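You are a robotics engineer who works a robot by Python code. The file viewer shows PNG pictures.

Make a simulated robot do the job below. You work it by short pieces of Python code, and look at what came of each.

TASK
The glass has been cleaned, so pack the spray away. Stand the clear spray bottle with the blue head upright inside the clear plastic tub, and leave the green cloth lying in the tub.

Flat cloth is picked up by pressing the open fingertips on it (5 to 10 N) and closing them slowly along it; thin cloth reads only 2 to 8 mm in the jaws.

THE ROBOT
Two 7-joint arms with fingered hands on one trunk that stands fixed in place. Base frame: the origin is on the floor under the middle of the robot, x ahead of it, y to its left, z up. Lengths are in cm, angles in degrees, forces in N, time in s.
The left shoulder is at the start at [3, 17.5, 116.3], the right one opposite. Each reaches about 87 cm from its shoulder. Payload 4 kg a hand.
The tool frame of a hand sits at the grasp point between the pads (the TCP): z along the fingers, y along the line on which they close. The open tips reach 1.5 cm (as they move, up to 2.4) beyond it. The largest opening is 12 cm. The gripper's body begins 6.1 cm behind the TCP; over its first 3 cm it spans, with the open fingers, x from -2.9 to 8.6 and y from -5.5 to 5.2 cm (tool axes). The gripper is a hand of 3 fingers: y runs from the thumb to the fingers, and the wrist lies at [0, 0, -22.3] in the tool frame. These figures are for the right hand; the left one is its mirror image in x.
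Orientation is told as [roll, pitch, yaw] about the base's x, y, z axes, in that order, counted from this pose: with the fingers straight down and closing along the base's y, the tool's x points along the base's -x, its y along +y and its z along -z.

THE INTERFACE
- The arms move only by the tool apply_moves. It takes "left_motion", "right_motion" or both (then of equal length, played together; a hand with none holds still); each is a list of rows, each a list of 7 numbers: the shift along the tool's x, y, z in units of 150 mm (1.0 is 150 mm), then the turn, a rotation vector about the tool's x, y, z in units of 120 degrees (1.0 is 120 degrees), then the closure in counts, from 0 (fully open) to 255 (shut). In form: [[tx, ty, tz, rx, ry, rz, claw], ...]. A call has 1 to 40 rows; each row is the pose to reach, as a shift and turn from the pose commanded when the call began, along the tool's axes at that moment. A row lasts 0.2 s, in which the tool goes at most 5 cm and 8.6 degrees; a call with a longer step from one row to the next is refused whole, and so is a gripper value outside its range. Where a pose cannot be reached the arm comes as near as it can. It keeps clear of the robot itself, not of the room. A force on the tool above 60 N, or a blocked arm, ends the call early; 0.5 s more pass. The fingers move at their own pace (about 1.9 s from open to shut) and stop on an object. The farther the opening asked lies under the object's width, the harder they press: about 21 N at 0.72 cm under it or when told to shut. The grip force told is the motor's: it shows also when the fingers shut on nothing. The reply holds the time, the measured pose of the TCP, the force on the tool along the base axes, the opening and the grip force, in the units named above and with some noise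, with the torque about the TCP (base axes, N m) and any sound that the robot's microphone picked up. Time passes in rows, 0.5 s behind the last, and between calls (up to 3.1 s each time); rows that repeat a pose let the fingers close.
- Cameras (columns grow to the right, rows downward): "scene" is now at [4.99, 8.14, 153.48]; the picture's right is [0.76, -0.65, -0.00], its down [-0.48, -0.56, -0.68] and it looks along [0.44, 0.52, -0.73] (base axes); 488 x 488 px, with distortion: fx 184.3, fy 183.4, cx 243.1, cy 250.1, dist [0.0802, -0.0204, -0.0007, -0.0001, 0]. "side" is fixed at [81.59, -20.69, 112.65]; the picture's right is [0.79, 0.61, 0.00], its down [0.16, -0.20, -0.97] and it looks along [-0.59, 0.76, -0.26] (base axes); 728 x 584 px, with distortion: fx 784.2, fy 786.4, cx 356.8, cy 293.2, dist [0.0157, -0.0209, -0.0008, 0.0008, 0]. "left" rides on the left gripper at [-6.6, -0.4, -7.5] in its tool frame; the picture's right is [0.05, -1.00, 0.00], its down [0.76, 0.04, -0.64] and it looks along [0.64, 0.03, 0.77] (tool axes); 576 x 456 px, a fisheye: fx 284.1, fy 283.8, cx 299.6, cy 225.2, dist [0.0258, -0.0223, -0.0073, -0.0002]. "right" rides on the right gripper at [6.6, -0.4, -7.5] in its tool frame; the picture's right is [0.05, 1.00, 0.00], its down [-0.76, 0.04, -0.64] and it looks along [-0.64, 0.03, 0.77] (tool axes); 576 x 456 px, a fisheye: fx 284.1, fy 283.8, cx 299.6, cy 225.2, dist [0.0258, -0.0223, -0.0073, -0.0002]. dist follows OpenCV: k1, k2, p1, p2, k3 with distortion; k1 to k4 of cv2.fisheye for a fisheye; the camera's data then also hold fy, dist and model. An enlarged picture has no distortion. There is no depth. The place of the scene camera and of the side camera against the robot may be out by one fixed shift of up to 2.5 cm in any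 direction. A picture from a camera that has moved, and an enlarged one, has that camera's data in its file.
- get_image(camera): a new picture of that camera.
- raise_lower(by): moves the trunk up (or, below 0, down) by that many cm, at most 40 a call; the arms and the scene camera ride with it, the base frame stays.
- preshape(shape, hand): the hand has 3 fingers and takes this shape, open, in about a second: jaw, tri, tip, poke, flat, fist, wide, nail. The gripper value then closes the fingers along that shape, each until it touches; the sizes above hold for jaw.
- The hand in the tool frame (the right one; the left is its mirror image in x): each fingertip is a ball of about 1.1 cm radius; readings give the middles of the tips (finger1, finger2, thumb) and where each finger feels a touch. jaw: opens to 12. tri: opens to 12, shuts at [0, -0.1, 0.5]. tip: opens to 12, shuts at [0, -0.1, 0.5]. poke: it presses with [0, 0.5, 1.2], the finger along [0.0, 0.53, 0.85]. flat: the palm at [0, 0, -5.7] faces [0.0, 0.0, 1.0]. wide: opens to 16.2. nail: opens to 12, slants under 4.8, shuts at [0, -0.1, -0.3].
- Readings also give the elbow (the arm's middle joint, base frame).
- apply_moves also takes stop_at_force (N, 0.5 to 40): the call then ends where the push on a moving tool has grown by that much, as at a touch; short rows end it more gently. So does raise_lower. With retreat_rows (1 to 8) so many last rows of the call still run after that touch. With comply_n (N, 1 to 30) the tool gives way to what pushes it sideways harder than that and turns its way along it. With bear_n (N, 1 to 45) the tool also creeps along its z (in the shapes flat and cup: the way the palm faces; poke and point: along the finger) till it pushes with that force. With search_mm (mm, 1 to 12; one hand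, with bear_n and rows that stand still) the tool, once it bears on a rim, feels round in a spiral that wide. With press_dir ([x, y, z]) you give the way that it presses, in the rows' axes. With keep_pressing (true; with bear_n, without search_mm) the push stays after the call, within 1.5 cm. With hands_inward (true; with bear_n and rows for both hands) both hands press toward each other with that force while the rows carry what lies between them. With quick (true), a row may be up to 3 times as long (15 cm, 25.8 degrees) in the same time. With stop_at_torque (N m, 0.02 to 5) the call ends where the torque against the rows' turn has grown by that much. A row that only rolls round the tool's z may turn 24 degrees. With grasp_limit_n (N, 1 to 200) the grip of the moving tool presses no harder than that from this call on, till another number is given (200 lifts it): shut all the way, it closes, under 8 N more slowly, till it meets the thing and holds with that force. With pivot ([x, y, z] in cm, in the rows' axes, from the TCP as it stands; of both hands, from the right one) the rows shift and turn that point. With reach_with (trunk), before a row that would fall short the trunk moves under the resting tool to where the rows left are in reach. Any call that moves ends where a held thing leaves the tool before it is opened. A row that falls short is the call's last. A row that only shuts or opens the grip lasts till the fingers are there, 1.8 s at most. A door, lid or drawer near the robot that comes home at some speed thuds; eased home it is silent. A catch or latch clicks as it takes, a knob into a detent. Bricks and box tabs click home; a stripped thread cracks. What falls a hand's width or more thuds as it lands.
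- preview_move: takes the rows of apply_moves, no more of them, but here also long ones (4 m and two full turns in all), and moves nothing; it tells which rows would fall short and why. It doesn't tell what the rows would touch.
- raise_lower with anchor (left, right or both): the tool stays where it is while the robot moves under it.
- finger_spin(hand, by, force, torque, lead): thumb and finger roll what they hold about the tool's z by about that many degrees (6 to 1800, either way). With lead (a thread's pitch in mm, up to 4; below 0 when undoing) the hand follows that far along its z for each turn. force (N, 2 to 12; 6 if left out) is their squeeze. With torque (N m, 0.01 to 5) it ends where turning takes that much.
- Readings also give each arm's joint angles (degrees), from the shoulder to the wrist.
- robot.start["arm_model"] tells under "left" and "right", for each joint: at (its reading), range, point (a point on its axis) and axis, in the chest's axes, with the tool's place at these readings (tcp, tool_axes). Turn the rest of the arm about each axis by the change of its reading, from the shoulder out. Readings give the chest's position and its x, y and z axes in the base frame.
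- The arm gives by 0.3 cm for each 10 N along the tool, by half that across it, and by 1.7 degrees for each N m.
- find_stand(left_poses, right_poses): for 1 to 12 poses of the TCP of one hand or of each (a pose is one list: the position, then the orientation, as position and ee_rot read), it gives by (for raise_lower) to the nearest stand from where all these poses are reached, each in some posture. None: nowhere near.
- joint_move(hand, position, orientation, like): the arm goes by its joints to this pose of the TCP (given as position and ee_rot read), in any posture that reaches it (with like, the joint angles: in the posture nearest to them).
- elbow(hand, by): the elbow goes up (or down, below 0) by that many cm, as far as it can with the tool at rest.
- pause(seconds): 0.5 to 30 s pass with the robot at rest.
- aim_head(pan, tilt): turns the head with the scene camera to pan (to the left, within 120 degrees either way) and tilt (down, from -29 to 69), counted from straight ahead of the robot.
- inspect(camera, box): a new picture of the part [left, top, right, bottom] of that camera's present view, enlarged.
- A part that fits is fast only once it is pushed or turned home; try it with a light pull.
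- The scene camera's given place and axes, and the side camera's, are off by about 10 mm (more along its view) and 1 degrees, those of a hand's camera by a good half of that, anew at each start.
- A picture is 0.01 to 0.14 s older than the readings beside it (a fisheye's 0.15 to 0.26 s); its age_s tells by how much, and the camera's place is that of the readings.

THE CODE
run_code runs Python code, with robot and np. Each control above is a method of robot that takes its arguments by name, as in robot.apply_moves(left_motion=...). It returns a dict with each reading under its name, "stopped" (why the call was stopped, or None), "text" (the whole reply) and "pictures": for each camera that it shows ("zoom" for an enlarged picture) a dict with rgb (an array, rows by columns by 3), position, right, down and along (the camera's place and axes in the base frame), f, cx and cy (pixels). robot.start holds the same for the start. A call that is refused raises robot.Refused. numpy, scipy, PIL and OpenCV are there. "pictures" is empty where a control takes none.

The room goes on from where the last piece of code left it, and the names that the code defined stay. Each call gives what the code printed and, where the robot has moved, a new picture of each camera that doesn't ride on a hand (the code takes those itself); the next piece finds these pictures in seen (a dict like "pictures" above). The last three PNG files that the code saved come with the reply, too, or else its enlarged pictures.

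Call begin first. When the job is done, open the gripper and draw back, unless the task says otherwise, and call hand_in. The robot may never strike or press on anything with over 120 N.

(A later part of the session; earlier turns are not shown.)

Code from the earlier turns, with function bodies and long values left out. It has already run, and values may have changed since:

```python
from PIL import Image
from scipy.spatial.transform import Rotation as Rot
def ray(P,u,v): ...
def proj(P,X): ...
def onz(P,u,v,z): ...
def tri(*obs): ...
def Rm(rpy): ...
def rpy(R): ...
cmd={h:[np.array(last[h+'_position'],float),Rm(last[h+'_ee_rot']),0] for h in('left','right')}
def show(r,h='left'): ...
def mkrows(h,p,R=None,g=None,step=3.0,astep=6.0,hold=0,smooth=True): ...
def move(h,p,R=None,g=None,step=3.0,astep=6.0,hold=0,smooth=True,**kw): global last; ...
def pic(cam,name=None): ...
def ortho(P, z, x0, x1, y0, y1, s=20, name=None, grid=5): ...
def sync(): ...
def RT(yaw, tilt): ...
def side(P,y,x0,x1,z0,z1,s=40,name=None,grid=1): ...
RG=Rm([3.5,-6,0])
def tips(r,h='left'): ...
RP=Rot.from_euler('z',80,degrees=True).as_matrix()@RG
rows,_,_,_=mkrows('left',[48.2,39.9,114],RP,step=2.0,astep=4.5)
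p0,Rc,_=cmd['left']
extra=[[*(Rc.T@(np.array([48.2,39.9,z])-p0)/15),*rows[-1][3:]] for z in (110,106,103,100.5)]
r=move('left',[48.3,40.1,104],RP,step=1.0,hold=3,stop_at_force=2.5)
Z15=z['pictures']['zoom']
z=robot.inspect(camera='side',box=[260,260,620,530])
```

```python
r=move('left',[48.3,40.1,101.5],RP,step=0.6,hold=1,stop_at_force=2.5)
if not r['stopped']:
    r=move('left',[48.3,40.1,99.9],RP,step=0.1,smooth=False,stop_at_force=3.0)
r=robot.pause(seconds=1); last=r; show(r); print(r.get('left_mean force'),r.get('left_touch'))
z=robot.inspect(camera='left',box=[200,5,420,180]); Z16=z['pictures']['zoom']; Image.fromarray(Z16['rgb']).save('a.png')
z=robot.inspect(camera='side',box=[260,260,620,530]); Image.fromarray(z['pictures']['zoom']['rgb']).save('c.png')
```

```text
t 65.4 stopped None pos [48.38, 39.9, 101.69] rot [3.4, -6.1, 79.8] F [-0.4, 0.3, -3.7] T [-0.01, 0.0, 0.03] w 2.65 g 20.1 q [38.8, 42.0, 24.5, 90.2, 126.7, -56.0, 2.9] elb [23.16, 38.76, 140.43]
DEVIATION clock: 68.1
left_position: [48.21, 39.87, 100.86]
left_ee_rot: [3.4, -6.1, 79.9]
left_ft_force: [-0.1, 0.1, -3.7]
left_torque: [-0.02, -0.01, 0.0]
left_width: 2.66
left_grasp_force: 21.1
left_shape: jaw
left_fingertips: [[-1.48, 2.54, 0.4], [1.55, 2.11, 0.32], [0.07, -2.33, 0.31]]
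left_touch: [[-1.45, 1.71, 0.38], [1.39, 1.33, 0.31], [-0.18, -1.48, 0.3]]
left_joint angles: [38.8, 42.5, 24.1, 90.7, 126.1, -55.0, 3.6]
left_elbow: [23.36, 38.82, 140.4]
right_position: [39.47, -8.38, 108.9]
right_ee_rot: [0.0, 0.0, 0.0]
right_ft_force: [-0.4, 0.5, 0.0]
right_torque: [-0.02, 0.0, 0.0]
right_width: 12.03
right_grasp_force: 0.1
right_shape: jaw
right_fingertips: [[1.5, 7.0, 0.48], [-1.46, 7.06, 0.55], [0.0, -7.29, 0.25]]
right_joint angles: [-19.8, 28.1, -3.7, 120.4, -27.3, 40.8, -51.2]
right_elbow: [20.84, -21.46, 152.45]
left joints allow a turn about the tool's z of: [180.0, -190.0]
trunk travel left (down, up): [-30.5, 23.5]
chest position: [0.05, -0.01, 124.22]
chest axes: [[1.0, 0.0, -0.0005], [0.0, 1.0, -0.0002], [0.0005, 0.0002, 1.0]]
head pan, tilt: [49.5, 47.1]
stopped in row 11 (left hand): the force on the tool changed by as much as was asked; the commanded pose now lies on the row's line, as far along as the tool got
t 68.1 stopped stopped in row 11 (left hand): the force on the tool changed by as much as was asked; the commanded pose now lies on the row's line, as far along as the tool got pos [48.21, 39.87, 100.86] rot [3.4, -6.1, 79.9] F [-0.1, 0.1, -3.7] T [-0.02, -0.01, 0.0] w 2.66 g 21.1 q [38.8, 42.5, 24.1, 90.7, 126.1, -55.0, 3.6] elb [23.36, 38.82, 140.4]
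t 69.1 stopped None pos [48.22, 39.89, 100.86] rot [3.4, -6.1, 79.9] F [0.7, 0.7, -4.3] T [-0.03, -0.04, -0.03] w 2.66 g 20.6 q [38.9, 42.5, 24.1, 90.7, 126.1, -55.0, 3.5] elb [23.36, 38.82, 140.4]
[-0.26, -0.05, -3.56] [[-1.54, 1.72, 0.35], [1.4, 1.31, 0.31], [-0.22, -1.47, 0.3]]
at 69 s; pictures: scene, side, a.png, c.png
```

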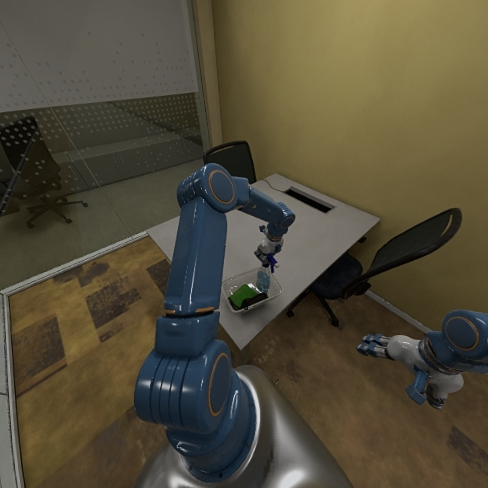

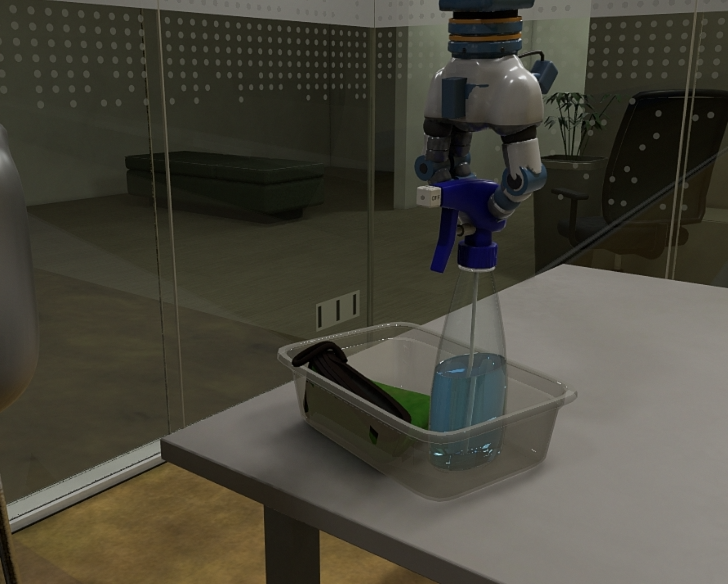

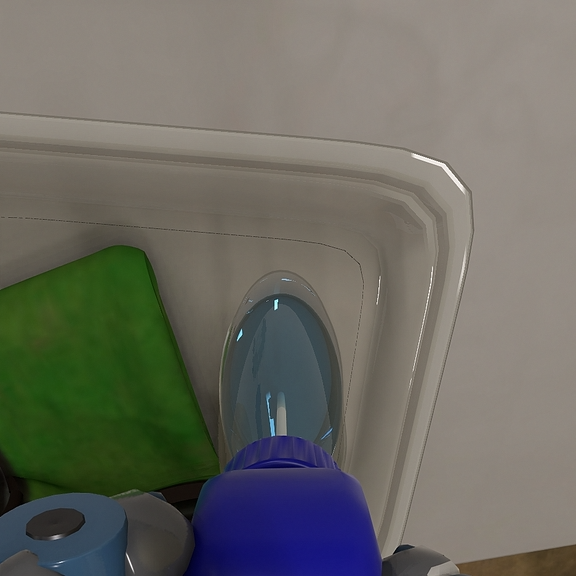

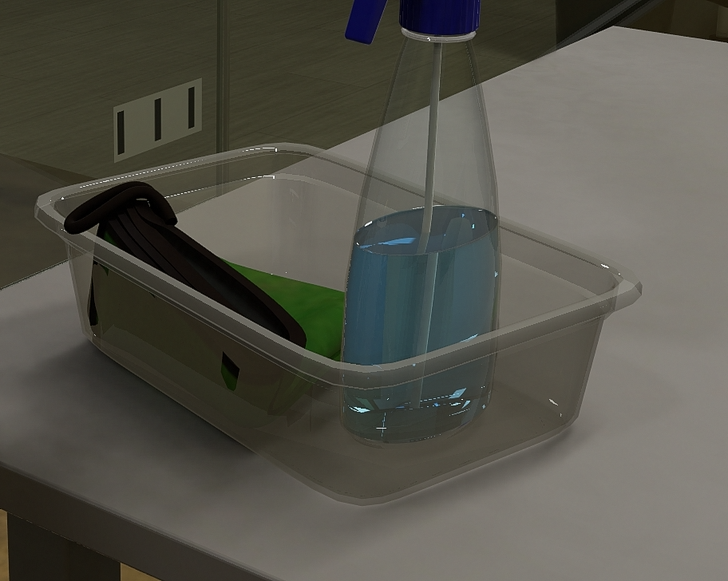

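```python
for i in range(5):
    r=move('left',cmd['left'][0]+[0,0,-0.08],hold=2,smooth=False)
    r=robot.pause(seconds=0.8); last=r; print(r['left_position'],r['left_mean force'])
    if r['left_mean force'][2]>-0.8: break
```

```text
t 69.9 stopped None pos [48.18, 39.92, 100.83] rot [3.4, -6.1, 79.9] F [0.2, -0.2, -1.9] T [0.0, -0.03, 0.0] w 2.66 g 21.1 q [39.0, 42.6, 24.1, 90.6, 126.1, -55.0, 3.4] elb [23.33, 38.87, 140.13]
[48.17, 39.92, 100.83] [-0.35, -0.07, -2.14]
t 71.4 stopped None pos [48.15, 39.91, 100.8] rot [3.4, -6.1, 79.9] F [-0.2, 0.2, 0.1] T [0.01, -0.02, -0.02] w 2.66 g 21.1 q [38.9, 42.6, 24.1, 90.7, 126.0, -54.9, 3.6] elb [23.21, 38.87, 140.2]
[48.14, 39.91, 100.8] [-0.41, -0.06, 0.28]
at 72 s; pictures: scene, side
```

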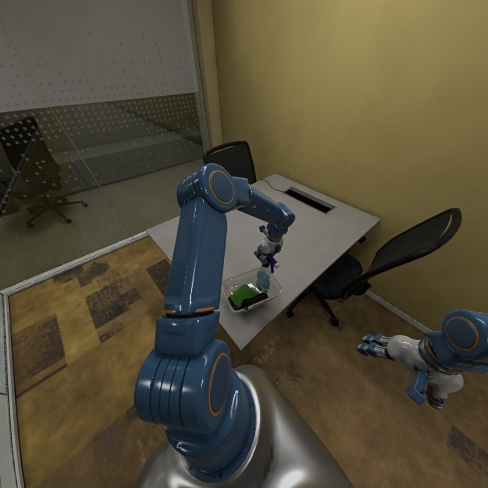

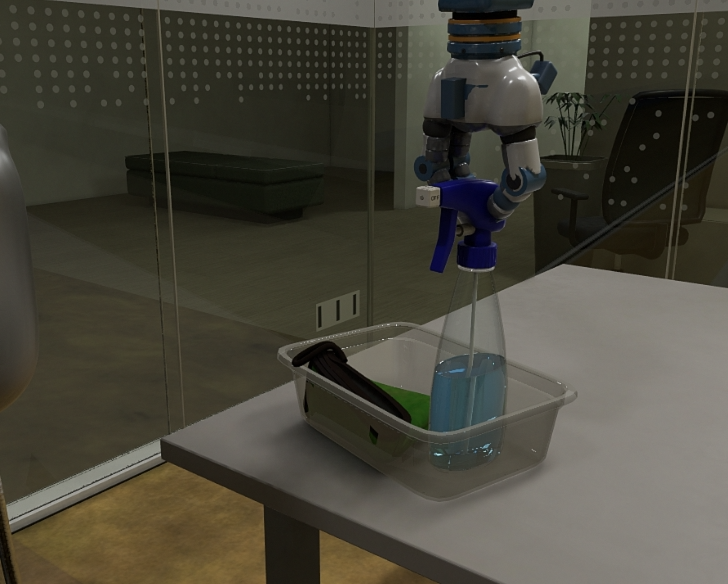

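```python
rows=[[0,0,0,0,0,0,g] for g in [235,220,210,202,195,188,181,174,167,160,150,140,130,115,100,85,70,70,70]]
r=robot.apply_moves(left_motion=rows); last=r; cmd['left'][2]=70; show(r); print(r.get('left_touch'),r['left_fingertips'])
r=robot.pause(seconds=1.5); last=r
L17=pic('left','a.png')
```

```text
t 79.4 stopped None pos [48.16, 39.86, 100.8] rot [3.4, -6.1, 79.9] F [-0.5, 1.0, -1.4] T [-0.02, 0.02, -0.01] w 8.54 g 0.0 q [38.8, 42.6, 24.1, 90.7, 126.0, -55.0, 3.6] elb [23.37, 38.92, 140.07]
None [[-1.49, 5.33, 0.4], [1.48, 5.36, 0.42], [0.01, -5.53, 0.35]]
at 81 s; pictures: scene, side, a.png
```

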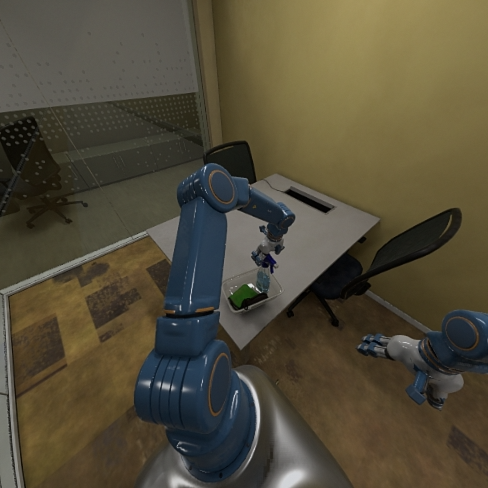

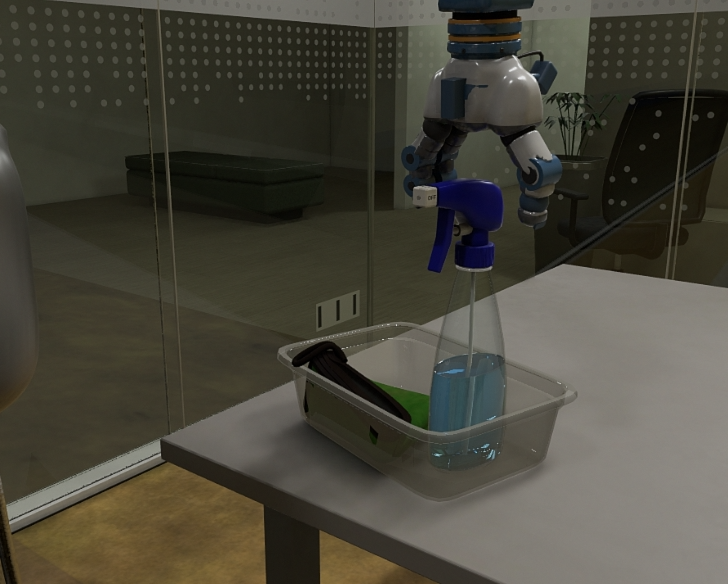

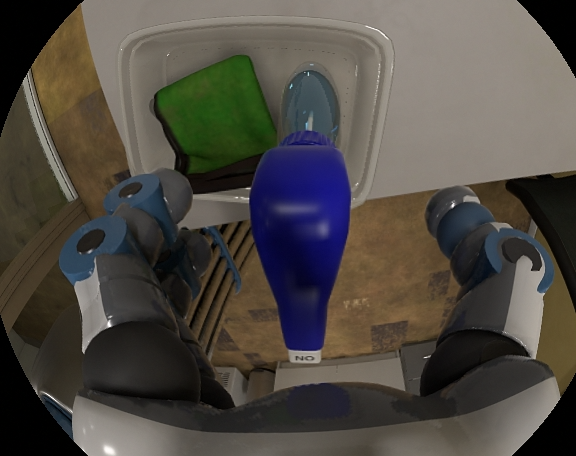

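```python
r=move('left',[48.1,39.6,114],RP,step=1.5,hold=1)
r=move('left',[38,52,117],Rm([0,-10,50]),g=0,hold=2)
r=robot.pause(seconds=3); last=r
L18=pic('left','a.png')
z=robot.inspect(camera='side',box=[240,160,640,530]); ZS=z['pictures']['zoom']; Image.fromarray(ZS['rgb']).save('b.png')
z=robot.inspect(camera='scene',box=[200,220,310,330]); Image.fromarray(z['pictures']['zoom']['rgb']).save('c.png')
```

```text
t 85.0 stopped None pos [48.05, 39.65, 114.0] rot [3.4, -6.1, 79.9] F [0.2, 0.4, -0.1] T [0.01, 0.0, -0.02] w 8.54 g 0.1 q [38.1, 30.7, 29.8, 87.1, 135.2, -69.0, -3.6] elb [19.81, 36.76, 146.24]
t 87.4 stopped None pos [37.86, 51.94, 116.68] rot [0.2, -9.8, 50.0] F [0.9, 0.5, 0.7] T [0.01, 0.04, 0.02] w 11.88 g 0.1 q [66.2, 14.7, 34.8, 97.8, 145.3, -53.3, -57.7] elb [9.54, 37.45, 150.53]
at 90 s; pictures: scene, side, a.png, b.png, c.png
```

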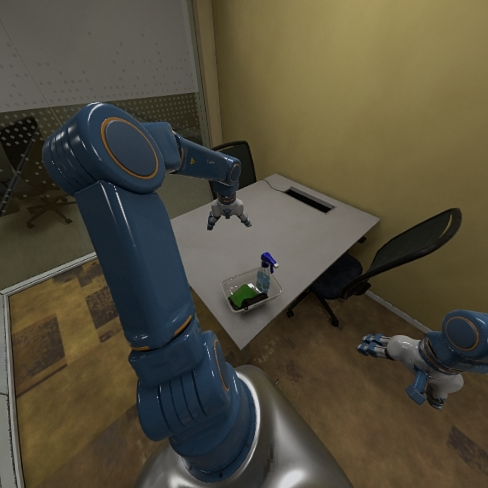

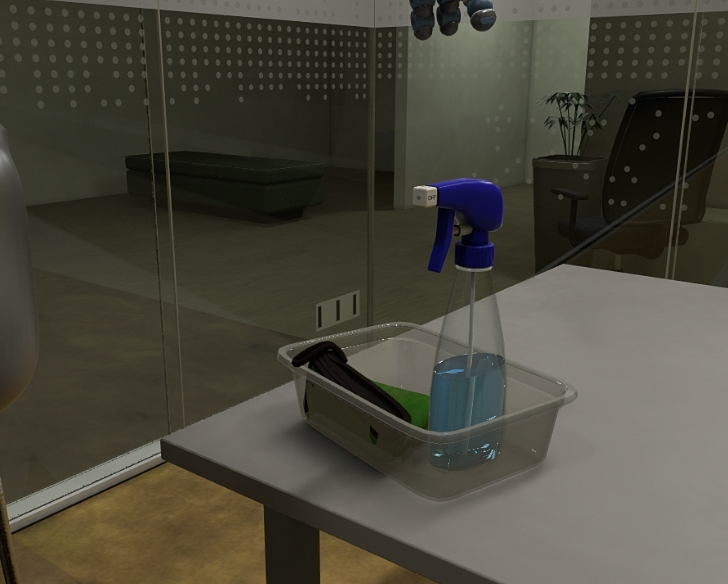

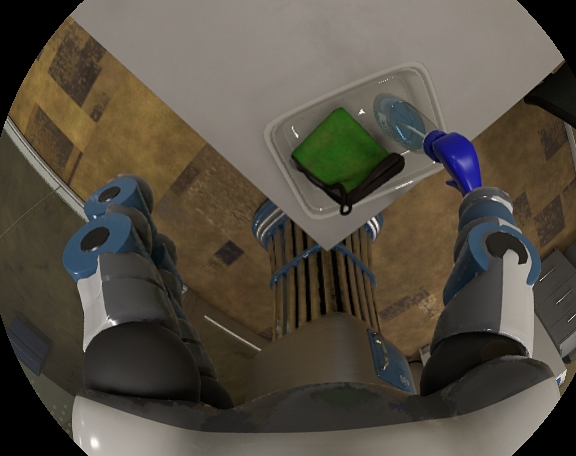

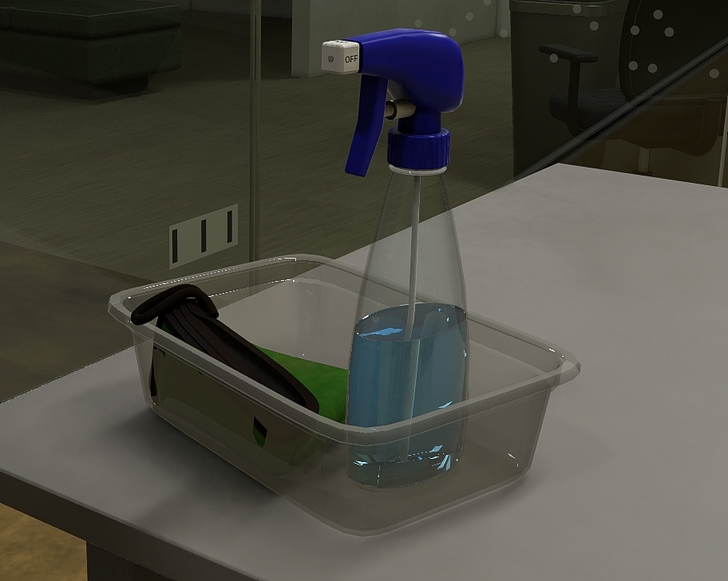

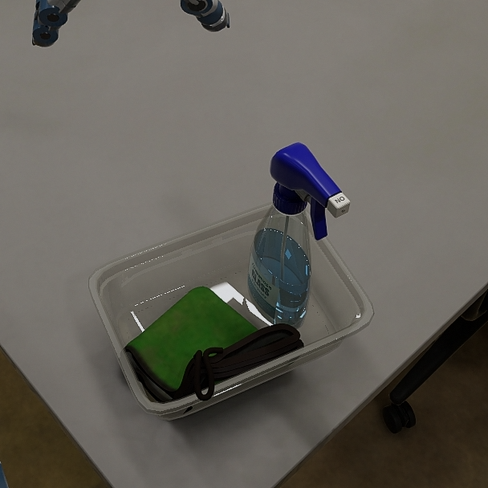

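Request:
hand_in()

```text
Handed in.
```

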